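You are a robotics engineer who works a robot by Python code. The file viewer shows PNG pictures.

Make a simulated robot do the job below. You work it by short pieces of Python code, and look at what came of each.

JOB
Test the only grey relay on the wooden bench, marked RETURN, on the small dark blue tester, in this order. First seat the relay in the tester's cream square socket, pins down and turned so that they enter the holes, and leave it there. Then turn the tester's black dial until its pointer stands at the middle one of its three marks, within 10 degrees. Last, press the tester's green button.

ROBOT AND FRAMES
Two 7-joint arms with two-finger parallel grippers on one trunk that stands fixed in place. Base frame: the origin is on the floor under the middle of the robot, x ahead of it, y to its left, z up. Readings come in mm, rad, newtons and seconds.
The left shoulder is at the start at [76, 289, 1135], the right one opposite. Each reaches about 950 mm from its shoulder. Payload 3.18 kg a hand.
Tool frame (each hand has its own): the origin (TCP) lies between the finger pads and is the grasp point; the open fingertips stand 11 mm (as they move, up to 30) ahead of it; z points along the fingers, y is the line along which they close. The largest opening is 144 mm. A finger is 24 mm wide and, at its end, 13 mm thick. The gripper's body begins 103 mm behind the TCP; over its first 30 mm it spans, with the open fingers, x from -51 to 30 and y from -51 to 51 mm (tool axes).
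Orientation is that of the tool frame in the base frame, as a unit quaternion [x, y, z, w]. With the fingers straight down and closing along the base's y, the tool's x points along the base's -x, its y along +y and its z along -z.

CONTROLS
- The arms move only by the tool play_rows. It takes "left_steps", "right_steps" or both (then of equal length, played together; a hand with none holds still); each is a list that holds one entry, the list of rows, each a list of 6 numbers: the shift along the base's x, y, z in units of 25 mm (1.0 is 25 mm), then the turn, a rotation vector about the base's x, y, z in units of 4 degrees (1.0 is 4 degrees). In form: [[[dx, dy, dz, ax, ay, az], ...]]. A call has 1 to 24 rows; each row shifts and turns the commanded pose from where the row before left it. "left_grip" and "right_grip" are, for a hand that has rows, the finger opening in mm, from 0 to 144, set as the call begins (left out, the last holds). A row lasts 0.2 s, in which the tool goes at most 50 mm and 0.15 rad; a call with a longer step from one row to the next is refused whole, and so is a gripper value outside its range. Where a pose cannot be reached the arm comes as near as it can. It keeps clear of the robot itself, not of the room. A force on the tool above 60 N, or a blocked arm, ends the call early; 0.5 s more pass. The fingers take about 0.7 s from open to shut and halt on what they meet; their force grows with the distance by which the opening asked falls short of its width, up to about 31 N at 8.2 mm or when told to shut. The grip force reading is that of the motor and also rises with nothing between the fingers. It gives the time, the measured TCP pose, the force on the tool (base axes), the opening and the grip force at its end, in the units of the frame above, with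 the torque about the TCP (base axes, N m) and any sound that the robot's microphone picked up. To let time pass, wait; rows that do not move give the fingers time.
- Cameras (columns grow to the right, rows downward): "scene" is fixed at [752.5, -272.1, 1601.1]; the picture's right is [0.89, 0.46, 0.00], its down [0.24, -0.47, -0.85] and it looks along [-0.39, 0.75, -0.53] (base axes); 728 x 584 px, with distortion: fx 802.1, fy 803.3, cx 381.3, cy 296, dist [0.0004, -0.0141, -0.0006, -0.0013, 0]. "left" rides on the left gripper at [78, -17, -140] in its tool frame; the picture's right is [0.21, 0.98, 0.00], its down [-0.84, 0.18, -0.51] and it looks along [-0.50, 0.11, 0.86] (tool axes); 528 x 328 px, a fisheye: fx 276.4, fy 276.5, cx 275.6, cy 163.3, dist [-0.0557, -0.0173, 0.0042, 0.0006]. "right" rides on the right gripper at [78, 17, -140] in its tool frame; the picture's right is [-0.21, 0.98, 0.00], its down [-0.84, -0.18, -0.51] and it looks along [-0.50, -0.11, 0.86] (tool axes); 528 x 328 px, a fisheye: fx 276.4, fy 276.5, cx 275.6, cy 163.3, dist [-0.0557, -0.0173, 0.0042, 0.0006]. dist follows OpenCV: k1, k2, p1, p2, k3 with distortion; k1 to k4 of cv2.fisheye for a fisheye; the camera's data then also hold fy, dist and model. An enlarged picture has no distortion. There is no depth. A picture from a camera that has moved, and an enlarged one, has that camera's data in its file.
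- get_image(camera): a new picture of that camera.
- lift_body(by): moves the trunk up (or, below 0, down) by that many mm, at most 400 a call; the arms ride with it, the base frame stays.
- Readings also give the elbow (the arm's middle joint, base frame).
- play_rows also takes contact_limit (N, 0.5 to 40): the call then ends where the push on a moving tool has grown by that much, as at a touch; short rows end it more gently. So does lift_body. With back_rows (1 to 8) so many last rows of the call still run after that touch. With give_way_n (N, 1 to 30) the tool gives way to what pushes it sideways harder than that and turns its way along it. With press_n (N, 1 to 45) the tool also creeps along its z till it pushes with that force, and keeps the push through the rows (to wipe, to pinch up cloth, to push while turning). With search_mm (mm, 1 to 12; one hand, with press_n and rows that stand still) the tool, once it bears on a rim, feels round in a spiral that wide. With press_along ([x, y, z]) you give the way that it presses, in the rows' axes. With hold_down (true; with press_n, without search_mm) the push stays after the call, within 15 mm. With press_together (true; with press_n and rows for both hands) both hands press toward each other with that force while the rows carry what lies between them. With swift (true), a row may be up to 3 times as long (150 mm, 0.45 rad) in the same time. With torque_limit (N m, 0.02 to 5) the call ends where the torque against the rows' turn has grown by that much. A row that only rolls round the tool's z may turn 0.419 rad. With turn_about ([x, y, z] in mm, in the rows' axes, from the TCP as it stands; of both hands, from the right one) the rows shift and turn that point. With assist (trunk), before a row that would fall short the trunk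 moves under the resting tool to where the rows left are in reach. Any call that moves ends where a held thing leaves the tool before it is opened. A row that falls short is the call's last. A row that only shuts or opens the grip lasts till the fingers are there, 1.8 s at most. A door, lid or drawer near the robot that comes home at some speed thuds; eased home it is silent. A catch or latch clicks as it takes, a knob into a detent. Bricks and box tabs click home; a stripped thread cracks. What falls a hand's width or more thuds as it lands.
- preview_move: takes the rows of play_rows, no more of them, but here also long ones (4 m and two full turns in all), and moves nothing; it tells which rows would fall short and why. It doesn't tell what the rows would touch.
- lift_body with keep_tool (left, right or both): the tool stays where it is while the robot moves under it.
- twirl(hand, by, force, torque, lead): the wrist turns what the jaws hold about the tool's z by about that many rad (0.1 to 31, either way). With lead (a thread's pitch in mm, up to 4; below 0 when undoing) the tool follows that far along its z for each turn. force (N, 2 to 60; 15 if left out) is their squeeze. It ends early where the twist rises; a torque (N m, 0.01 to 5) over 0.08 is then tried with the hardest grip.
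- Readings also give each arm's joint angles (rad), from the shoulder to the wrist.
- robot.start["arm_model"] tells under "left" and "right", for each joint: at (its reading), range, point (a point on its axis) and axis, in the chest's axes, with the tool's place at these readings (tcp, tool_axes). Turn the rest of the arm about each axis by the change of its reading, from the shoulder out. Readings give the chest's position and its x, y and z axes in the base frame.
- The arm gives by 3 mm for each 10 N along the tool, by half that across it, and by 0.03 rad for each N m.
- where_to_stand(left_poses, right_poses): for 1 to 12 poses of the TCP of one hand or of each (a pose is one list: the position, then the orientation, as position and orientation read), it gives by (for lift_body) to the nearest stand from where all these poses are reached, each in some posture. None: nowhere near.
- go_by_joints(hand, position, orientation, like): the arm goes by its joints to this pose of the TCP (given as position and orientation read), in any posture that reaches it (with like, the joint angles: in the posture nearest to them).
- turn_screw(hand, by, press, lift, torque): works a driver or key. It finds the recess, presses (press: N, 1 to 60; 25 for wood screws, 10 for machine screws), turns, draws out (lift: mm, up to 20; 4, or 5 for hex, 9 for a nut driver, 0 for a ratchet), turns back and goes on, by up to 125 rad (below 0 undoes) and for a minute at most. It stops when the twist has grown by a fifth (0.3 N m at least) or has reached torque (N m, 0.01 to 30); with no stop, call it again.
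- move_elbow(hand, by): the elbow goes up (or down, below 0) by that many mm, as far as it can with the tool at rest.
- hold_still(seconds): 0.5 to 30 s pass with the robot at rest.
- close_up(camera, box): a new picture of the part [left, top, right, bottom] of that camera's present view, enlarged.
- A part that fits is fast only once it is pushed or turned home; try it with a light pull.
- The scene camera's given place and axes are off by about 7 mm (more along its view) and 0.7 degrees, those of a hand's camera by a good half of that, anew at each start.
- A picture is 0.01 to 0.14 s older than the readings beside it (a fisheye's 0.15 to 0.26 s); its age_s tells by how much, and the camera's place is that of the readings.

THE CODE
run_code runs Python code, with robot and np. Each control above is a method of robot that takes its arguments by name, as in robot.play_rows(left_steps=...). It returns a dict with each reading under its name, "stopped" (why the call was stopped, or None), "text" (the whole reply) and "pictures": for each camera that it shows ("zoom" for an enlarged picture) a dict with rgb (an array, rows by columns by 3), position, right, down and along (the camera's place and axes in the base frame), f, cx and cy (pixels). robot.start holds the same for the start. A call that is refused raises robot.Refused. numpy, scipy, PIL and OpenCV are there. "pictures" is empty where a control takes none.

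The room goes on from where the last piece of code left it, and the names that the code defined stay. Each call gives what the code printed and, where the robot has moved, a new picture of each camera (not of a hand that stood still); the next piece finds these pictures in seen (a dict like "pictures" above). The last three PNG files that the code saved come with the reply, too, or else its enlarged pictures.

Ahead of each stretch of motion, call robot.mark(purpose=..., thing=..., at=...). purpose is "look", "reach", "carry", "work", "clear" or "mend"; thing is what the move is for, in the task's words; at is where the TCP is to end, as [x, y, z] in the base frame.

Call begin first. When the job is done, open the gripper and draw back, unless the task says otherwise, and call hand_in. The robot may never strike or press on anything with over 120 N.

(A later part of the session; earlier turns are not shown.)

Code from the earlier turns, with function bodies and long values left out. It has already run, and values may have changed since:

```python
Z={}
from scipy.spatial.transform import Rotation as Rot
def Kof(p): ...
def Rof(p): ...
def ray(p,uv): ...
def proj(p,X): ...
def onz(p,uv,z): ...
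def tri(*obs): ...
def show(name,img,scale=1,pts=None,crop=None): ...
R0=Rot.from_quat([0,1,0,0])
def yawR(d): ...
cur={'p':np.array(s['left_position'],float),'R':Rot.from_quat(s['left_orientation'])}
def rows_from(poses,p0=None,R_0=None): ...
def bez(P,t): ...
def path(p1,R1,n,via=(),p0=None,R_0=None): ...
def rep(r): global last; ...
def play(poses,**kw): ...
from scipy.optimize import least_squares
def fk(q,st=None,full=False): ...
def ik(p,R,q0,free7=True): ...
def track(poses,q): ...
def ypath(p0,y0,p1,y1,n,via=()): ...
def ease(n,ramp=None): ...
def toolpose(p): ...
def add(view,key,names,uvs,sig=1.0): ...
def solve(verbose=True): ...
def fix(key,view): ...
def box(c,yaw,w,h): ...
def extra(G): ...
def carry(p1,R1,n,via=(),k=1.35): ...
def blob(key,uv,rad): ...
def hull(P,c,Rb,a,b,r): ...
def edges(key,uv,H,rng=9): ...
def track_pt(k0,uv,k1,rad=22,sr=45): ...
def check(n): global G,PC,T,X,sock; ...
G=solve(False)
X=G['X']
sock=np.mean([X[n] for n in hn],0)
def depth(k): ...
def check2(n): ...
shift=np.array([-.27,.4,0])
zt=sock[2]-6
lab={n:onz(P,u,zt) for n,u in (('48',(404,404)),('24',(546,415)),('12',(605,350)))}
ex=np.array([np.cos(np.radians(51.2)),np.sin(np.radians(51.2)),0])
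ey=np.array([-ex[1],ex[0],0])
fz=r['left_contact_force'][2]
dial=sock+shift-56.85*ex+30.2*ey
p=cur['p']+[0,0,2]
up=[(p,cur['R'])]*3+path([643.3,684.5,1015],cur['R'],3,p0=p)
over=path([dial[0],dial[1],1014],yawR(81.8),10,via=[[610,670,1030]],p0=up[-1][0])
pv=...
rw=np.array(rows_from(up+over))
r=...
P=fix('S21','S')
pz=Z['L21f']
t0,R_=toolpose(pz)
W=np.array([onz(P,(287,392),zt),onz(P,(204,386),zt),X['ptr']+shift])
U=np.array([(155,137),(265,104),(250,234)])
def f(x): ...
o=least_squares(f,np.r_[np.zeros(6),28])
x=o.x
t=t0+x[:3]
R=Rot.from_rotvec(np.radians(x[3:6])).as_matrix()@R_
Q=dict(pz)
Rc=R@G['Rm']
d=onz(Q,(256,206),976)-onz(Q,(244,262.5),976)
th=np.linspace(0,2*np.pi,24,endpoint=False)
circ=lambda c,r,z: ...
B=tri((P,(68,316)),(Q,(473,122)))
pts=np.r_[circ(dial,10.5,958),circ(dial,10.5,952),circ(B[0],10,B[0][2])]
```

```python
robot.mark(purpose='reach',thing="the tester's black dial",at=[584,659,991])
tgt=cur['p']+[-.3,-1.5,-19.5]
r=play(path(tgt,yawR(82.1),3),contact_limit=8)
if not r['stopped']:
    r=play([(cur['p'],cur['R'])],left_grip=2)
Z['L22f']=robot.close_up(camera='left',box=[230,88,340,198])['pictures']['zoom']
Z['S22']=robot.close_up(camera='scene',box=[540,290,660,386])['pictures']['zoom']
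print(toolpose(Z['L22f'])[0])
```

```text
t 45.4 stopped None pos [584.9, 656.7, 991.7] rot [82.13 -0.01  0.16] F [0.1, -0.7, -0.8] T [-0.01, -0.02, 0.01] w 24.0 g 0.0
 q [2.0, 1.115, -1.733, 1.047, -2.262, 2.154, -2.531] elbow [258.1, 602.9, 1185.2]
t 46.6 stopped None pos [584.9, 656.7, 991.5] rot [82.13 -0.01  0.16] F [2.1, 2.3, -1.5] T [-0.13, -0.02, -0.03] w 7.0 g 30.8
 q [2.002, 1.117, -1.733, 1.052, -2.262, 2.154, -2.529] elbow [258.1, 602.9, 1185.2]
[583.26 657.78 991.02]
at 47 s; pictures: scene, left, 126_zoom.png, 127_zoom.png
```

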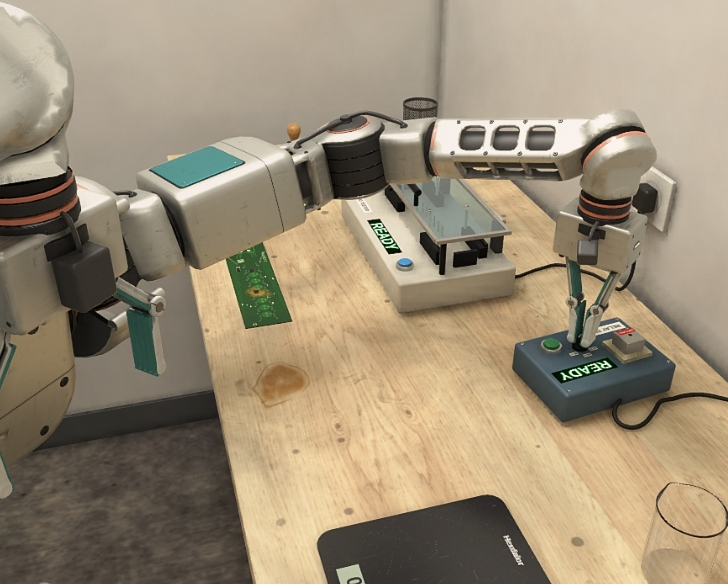

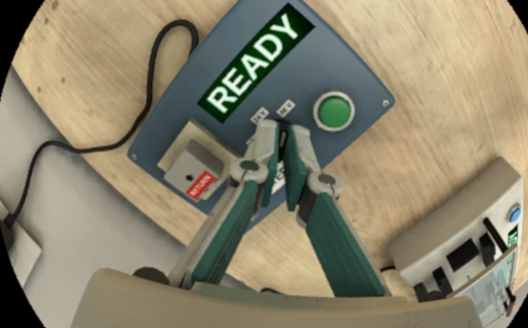

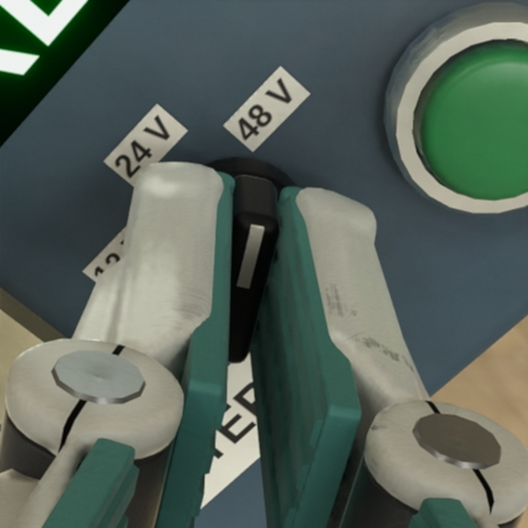

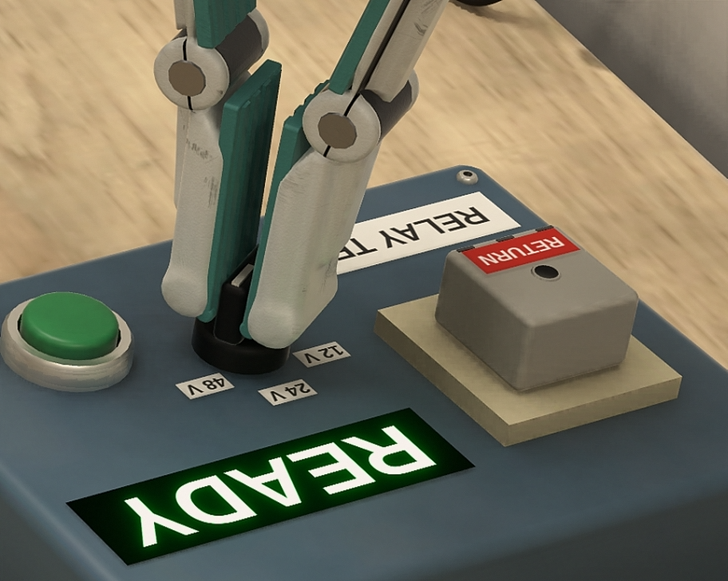

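```python
robot.mark(purpose='work',thing="turn the black dial to its middle mark",at=[584,659,991])
r=play(path(cur['p'],yawR(141.2),12),torque_limit=0.6)
print(r['text'])
Z['L23f']=robot.close_up(camera='left',box=[230,88,340,198])['pictures']['zoom']
Z['S23']=robot.close_up(camera='scene',box=[540,290,660,386])['pictures']['zoom']
print(toolpose(Z['L23f'])[0],[track_pt('S21',u,'S23',15,25) for u in [(545,271),(127,563)]])
```

```text
t 49.4 stopped None pos [584.4, 656.8, 991.5] rot [141.36  -0.08   0.22] F [3.4, 1.4, -0.5] T [-0.04, 0.02, 0.0] w 7.0 g 31.0
 q [1.93, 1.124, -1.613, 1.059, -2.349, 2.204, -1.524] elbow [257.5, 604.1, 1179.0]
time_s: 49.4
left_position: [584.4, 656.8, 991.5]
left_orientation: [0.944, -0.331, 0.0, -0.002]
left_contact_force: [3.4, 1.4, -0.5]
left_ft_torque: [-0.04, 0.02, 0.0]
left_gripper_width: 7.0
left_grasp_force: 31.0
left_joint angles: [1.93, 1.124, -1.613, 1.059, -2.349, 2.204, -1.524]
left_elbow: [257.5, 604.1, 1179.0]
right_position: [340.7, 34.0, 1199.2]
right_orientation: [0.0, 1.0, 0.0, 0.0]
right_contact_force: [0.2, 0.2, -0.3]
right_ft_torque: [0.03, 0.02, 0.01]
right_gripper_width: 143.6
right_grasp_force: 0.1
right_joint angles: [2.384, 0.101, -1.365, 1.646, -1.613, 2.168, -2.215]
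right_elbow: [354.5, -295.2, 1372.9]
left joints allow a turn about the tool's z of: [1.571, -4.712]
trunk travel left (down, up): [-219.0, 151.0]
chest position: [57.3, 0.7, 1138.6]
chest axes: [[0.992, 0.0, -0.1264], [0.0, 1.0, -0.0003], [0.1264, 0.0003, 0.992]]
heard: click
[583.27 658.02 990.8 ] [(540.254305690527, 269.4486517608166), (123.63403725624084, 562.3325901329517)]
at 49 s; pictures: scene, left, 130_zoom.png, 131_zoom.png
```

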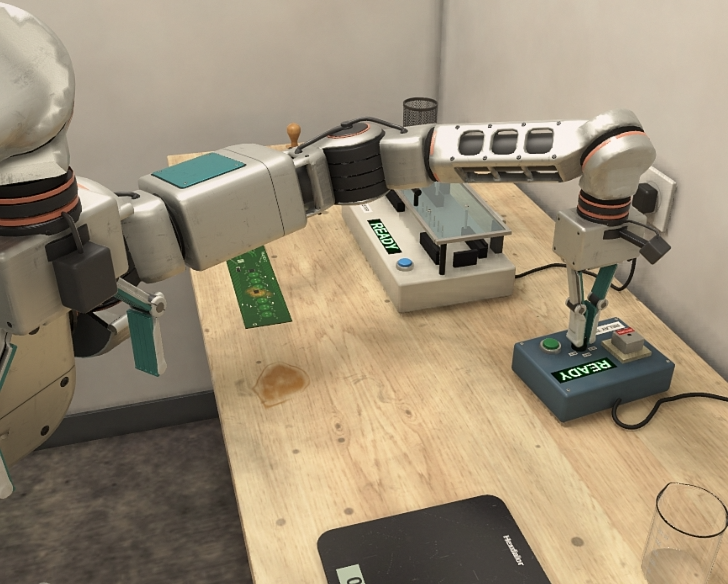

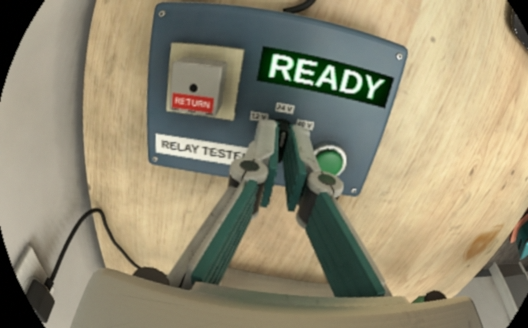

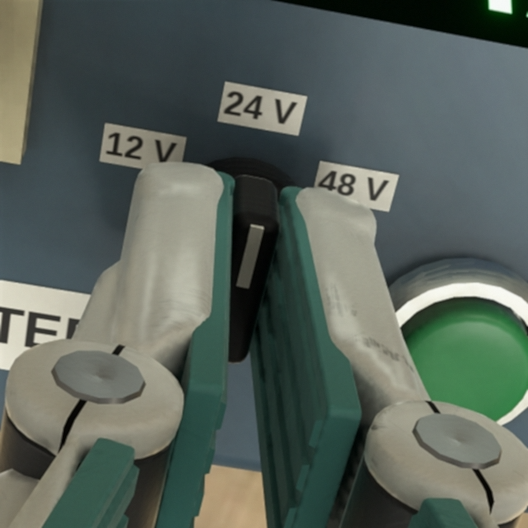

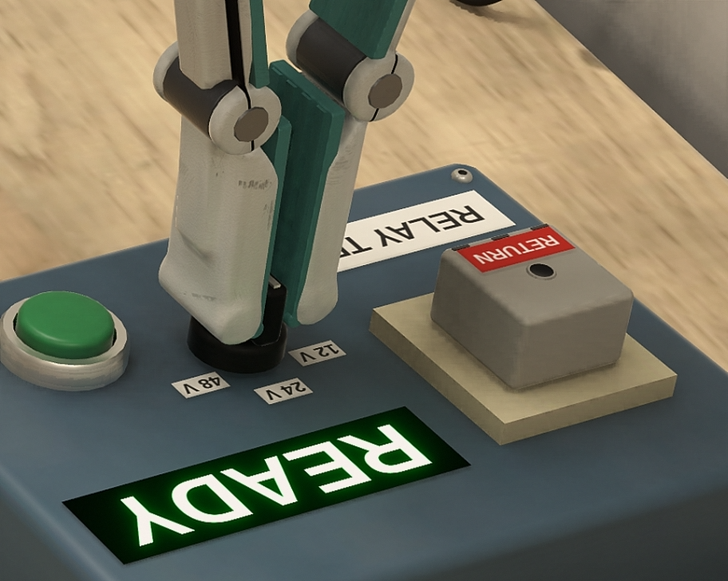

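```python
P=fix('S23','S');ub=track_pt('S21',(68,316),'S23',40,15);bt=onz(P,ub,960.7);print(ub,bt,onz(P,(68,316),960.7))
bt=np.array([549.1,638.4,960.7])+bt-onz(P,(68,316),960.7);print(bt)
robot.mark(purpose='clear',thing="let go of the black dial",at=[584,659,1012])
up=[(cur['p'],cur['R'])]*3+path(cur['p']+[0,0,22],cur['R'],3)
r=play(up,left_grip=20)
if not r['stopped']:
    robot.mark(purpose='reach',thing="the tester's green button",at=[float(bt[0]),float(bt[1]),989])
    tgt=np.array([bt[0],bt[1]-.5,1001.])
    r=play(path(tgt,cur['R'],7,via=[[bt[0]+4,bt[1]+2,1022],[bt[0],bt[1],1018]]),left_grip=0)
Z['L24f']=robot.close_up(camera='left',box=[190,70,330,190])['pictures']['zoom']
Z['S24']=robot.close_up(camera='scene',box=[520,290,660,402])['pictures']['zoom']
Z['dial3']=robot.close_up(camera='scene',box=[558,323,604,360])['pictures']['zoom']
print(toolpose(Z['L24f'])[0])
```

```text
(63.86536446213722, 315.27475568652153) [547.45 638.96 960.7 ] [548.37 639.15 960.7 ]
[548.18 638.22 960.7 ]
t 51.5 stopped None pos [584.0, 658.7, 1014.5] rot [141.36  -0.08   0.22] F [-0.8, 0.0, 0.0] T [0.0, 0.0, -0.01] w 19.7 g 0.1
 q [1.988, 1.108, -1.641, 1.035, -2.375, 2.26, -1.569] elbow [259.4, 600.5, 1188.1]
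t 53.3 stopped None pos [547.8, 638.9, 999.7] rot [141.36  -0.08   0.22] F [-1.1, 0.9, 0.3] T [0.01, 0.01, 0.0] w 0.0 g 24.8
 q [1.965, 1.239, -1.614, 1.29, -2.361, 2.255, -1.435] elbow [220.7, 620.2, 1173.5]
[548.41 638.24 998.38]
at 53 s; pictures: scene, left, 135_zoom.png, 136_zoom.png, 137_zoom.png
```

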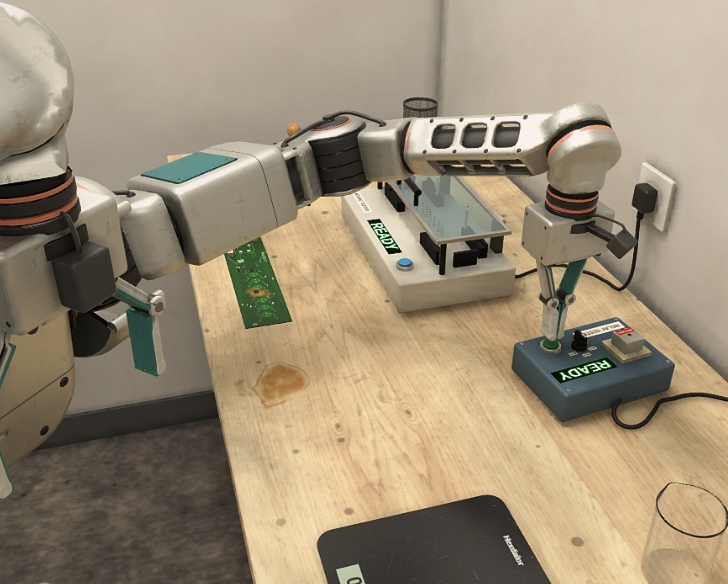

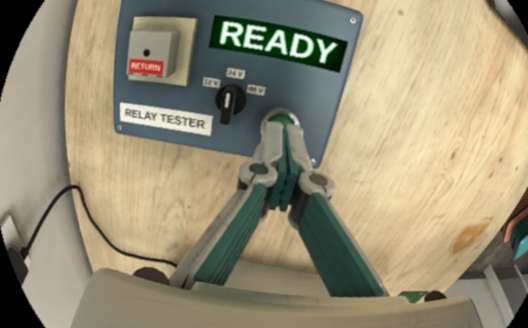

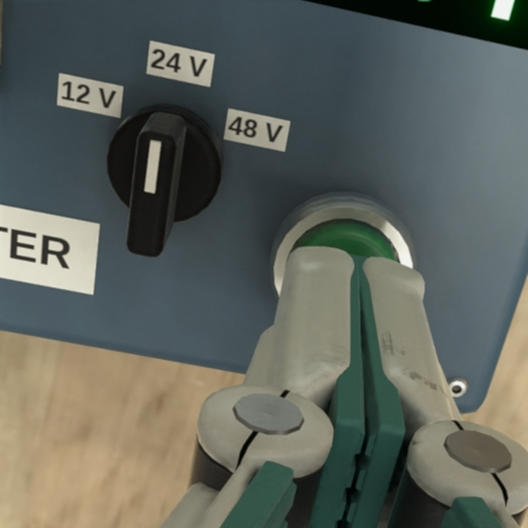

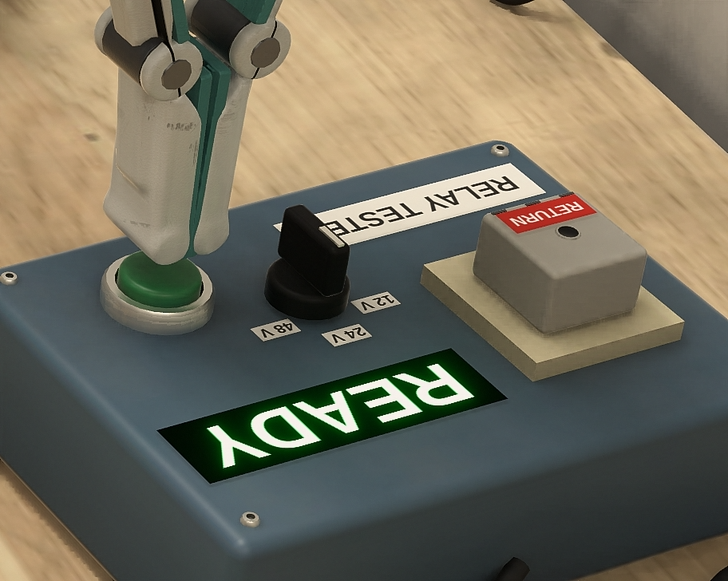

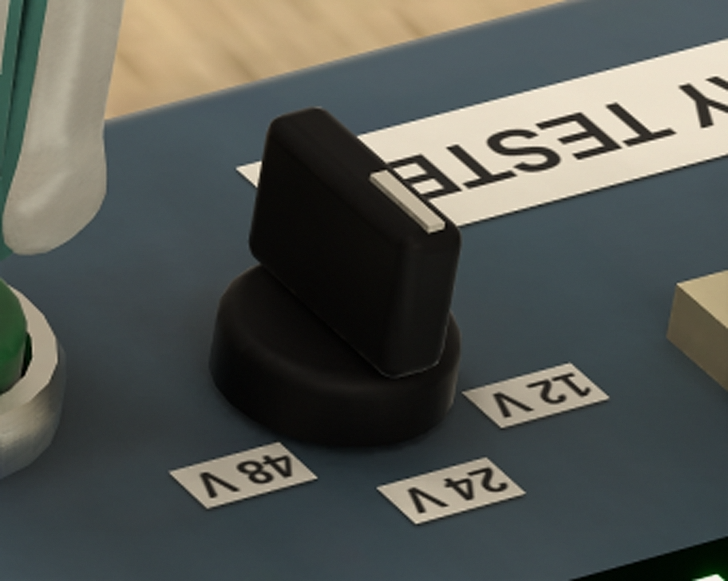

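```python
P=fix('dial3','S');ang=lambda d:np.degrees(np.arctan2(d[1],d[0]))
ap=ang(onz(P,(436,225),976)-onz(P,(378,172),976));am=ang(onz(P,(536,395),zt)-onz(P,(243,475),zt))-90
print('pointer',ap,'middle mark',am)
if abs(ap-am)<5:
    robot.mark(purpose='work',thing="press the tester's green button",at=[548,638,985])
    p=cur['p']
    r=play([(p-[0,0,z],cur['R']) for z in (3.5,7.5,10,12,14,16,18,20,22)],contact_limit=14)
    print(r['text'])
    Z['S25']=robot.close_up(camera='scene',box=[520,290,660,402])['pictures']['zoom']
    Z['S25b']=robot.close_up(camera='scene',box=[526,322,576,362])['pictures']['zoom']
```

```text
pointer -39.273769297350384 middle mark -38.34064913027281
t 55.9 stopped stopped in row 9 (left hand): the force on the tool changed by as much as was asked; the commanded pose now lies on the row's line, as far along as the tool got pos [548.6, 635.9, 985.4] rot [141.36  -0.22   0.29] F [2.1, 1.2, 3.4] T [0.03, -0.06, -0.04] w 0.0 g 24.0
 q [1.929, 1.25, -1.599, 1.309, -2.34, 2.213, -1.4] elbow [215.6, 627.7, 1168.4]
time_s: 55.9
left_position: [548.6, 635.9, 985.4]
left_orientation: [0.944, -0.331, 0.001, -0.003]
left_contact_force: [2.1, 1.2, 3.4]
left_ft_torque: [0.03, -0.06, -0.04]
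left_gripper_width: 0.0
left_grasp_force: 24.0
left_joint angles: [1.929, 1.25, -1.599, 1.309, -2.34, 2.213, -1.4]
left_elbow: [215.6, 627.7, 1168.4]
right_position: [340.8, 33.8, 1199.3]
right_orientation: [0.0, 1.0, 0.0, 0.0]
right_contact_force: [-0.4, -0.3, 0.9]
right_ft_torque: [-0.01, -0.02, -0.02]
right_gripper_width: 143.6
right_grasp_force: 0.1
right_joint angles: [2.384, 0.101, -1.365, 1.646, -1.613, 2.169, -2.217]
right_elbow: [354.5, -295.2, 1372.9]
left joints allow a turn about the tool's z of: [1.571, -4.712]
trunk travel left (down, up): [-218.0, 151.0]
chest position: [56.6, 0.2, 1138.5]
chest axes: [[0.992, 0.0, -0.126], [0.0, 1.0, 0.0002], [0.126, -0.0002, 0.992]]
heard: click
stopped in row 9 (left hand): the force on the tool changed by as much as was asked; the commanded pose now lies on the row's line, as far along as the tool got
at 56 s; pictures: scene, left, 140_zoom.png, 141_zoom.png
```

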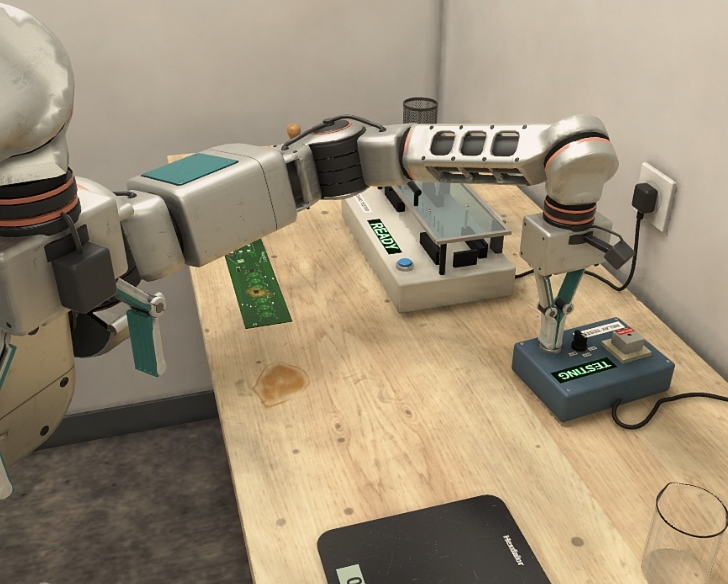

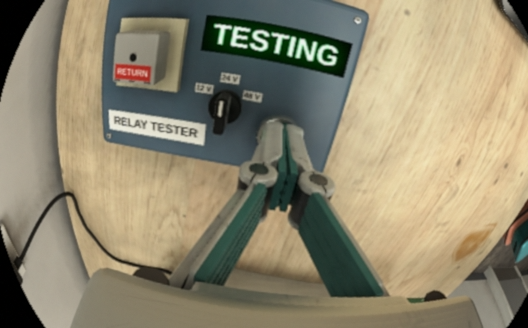

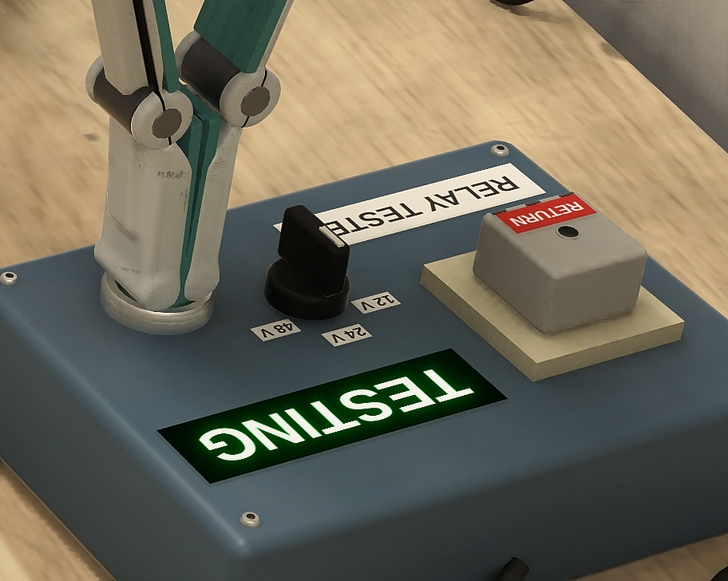

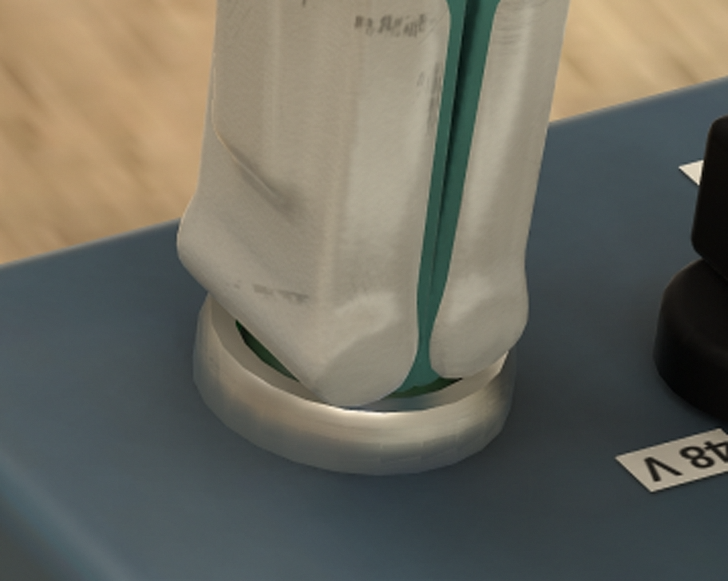

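```python
robot.mark(purpose='clear',thing="draw back from the tester",at=[480,530,1120])
p=cur['p']
r=play([(p+[0,0,z],cur['R']) for z in (8,24,42)])
r=play(path([480,530,1120],cur['R'],7,via=[cur['p']+[-5,-10,60]]),left_grip=144)
Z['S26']=robot.close_up(camera='scene',box=[520,290,660,402])['pictures']['zoom']
Z['S26y']=robot.close_up(camera='scene',box=[604,320,656,362])['pictures']['zoom'];depth('S26y')
Z['dial4']=robot.close_up(camera='scene',box=[558,323,604,360])['pictures']['zoom']
print(track_pt('dial3',(407,199),'dial4',35,20))
```

```text
t 57.1 stopped None pos [548.0, 636.4, 1025.7] rot [141.21  -0.08   0.22] F [-0.3, -0.3, -0.3] T [-0.03, -0.03, -0.03] w 0.0 g 24.1
 q [2.032, 1.22, -1.635, 1.267, -2.403, 2.334, -1.492] elbow [223.1, 619.2, 1185.5]
t 58.9 stopped None pos [480.5, 530.6, 1117.6] rot [141.36  -0.11   0.32] F [-0.3, -0.2, 0.4] T [0.01, -0.01, 0.01] w 144.0 g 0.1
 q [2.494, 1.241, -1.922, 1.637, -2.33, 2.566, -1.306] elbow [186.1, 619.0, 1231.6]
tester shift [-1.31  0.61  0.  ] relay top over socket [20.35] res px [1.04 0.22]
(407.10231756418943, 198.97498837672174)
at 59 s; pictures: scene, left, 145_zoom.png, 146_zoom.png, 147_zoom.png
```

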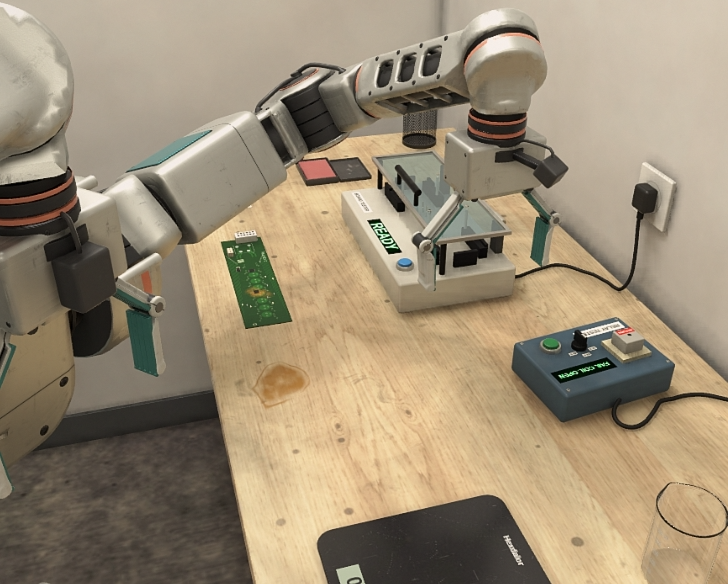

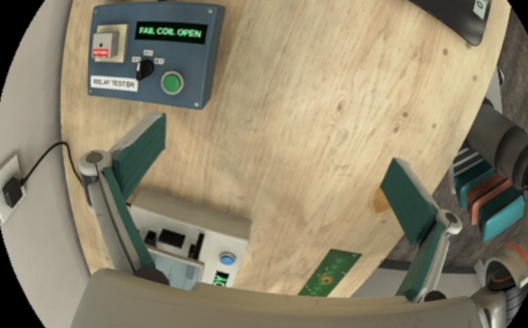

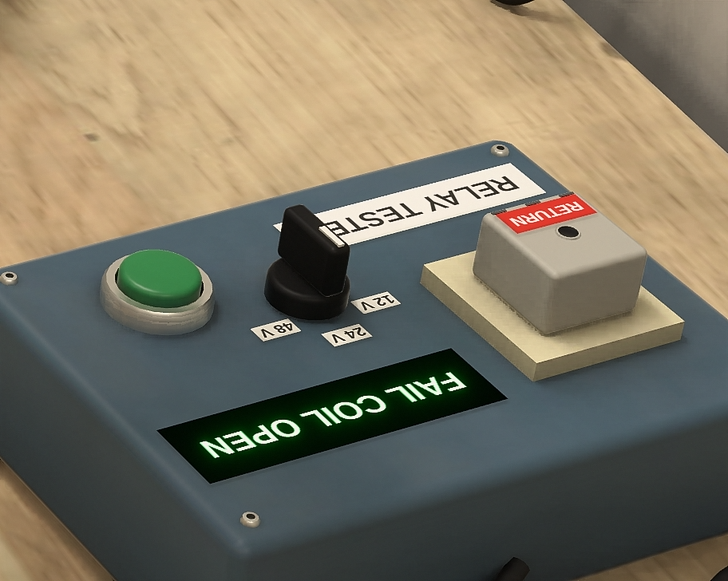

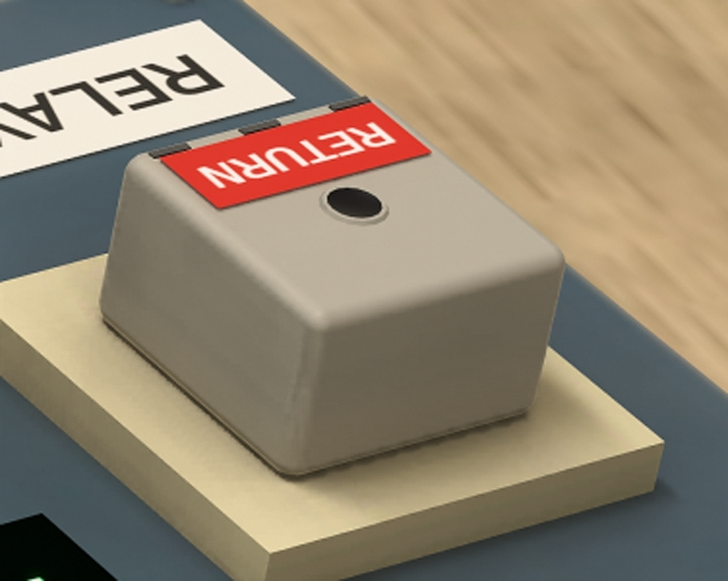

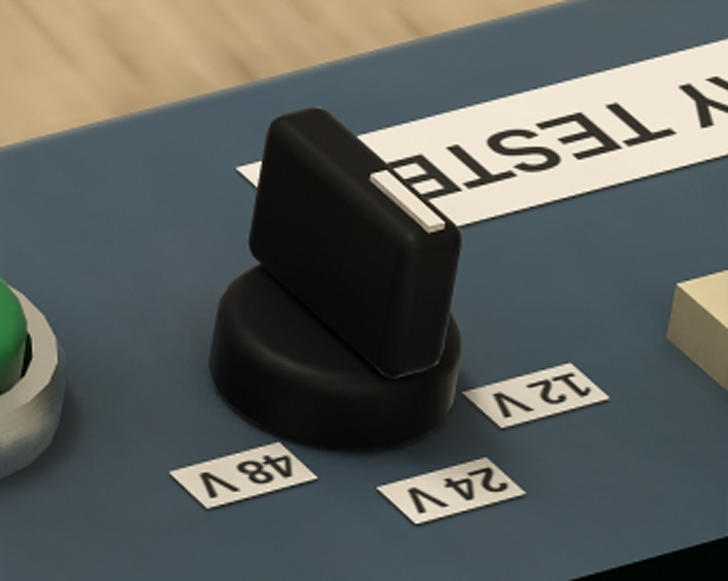

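Request:
hand_in()

```text
Handed in.
```

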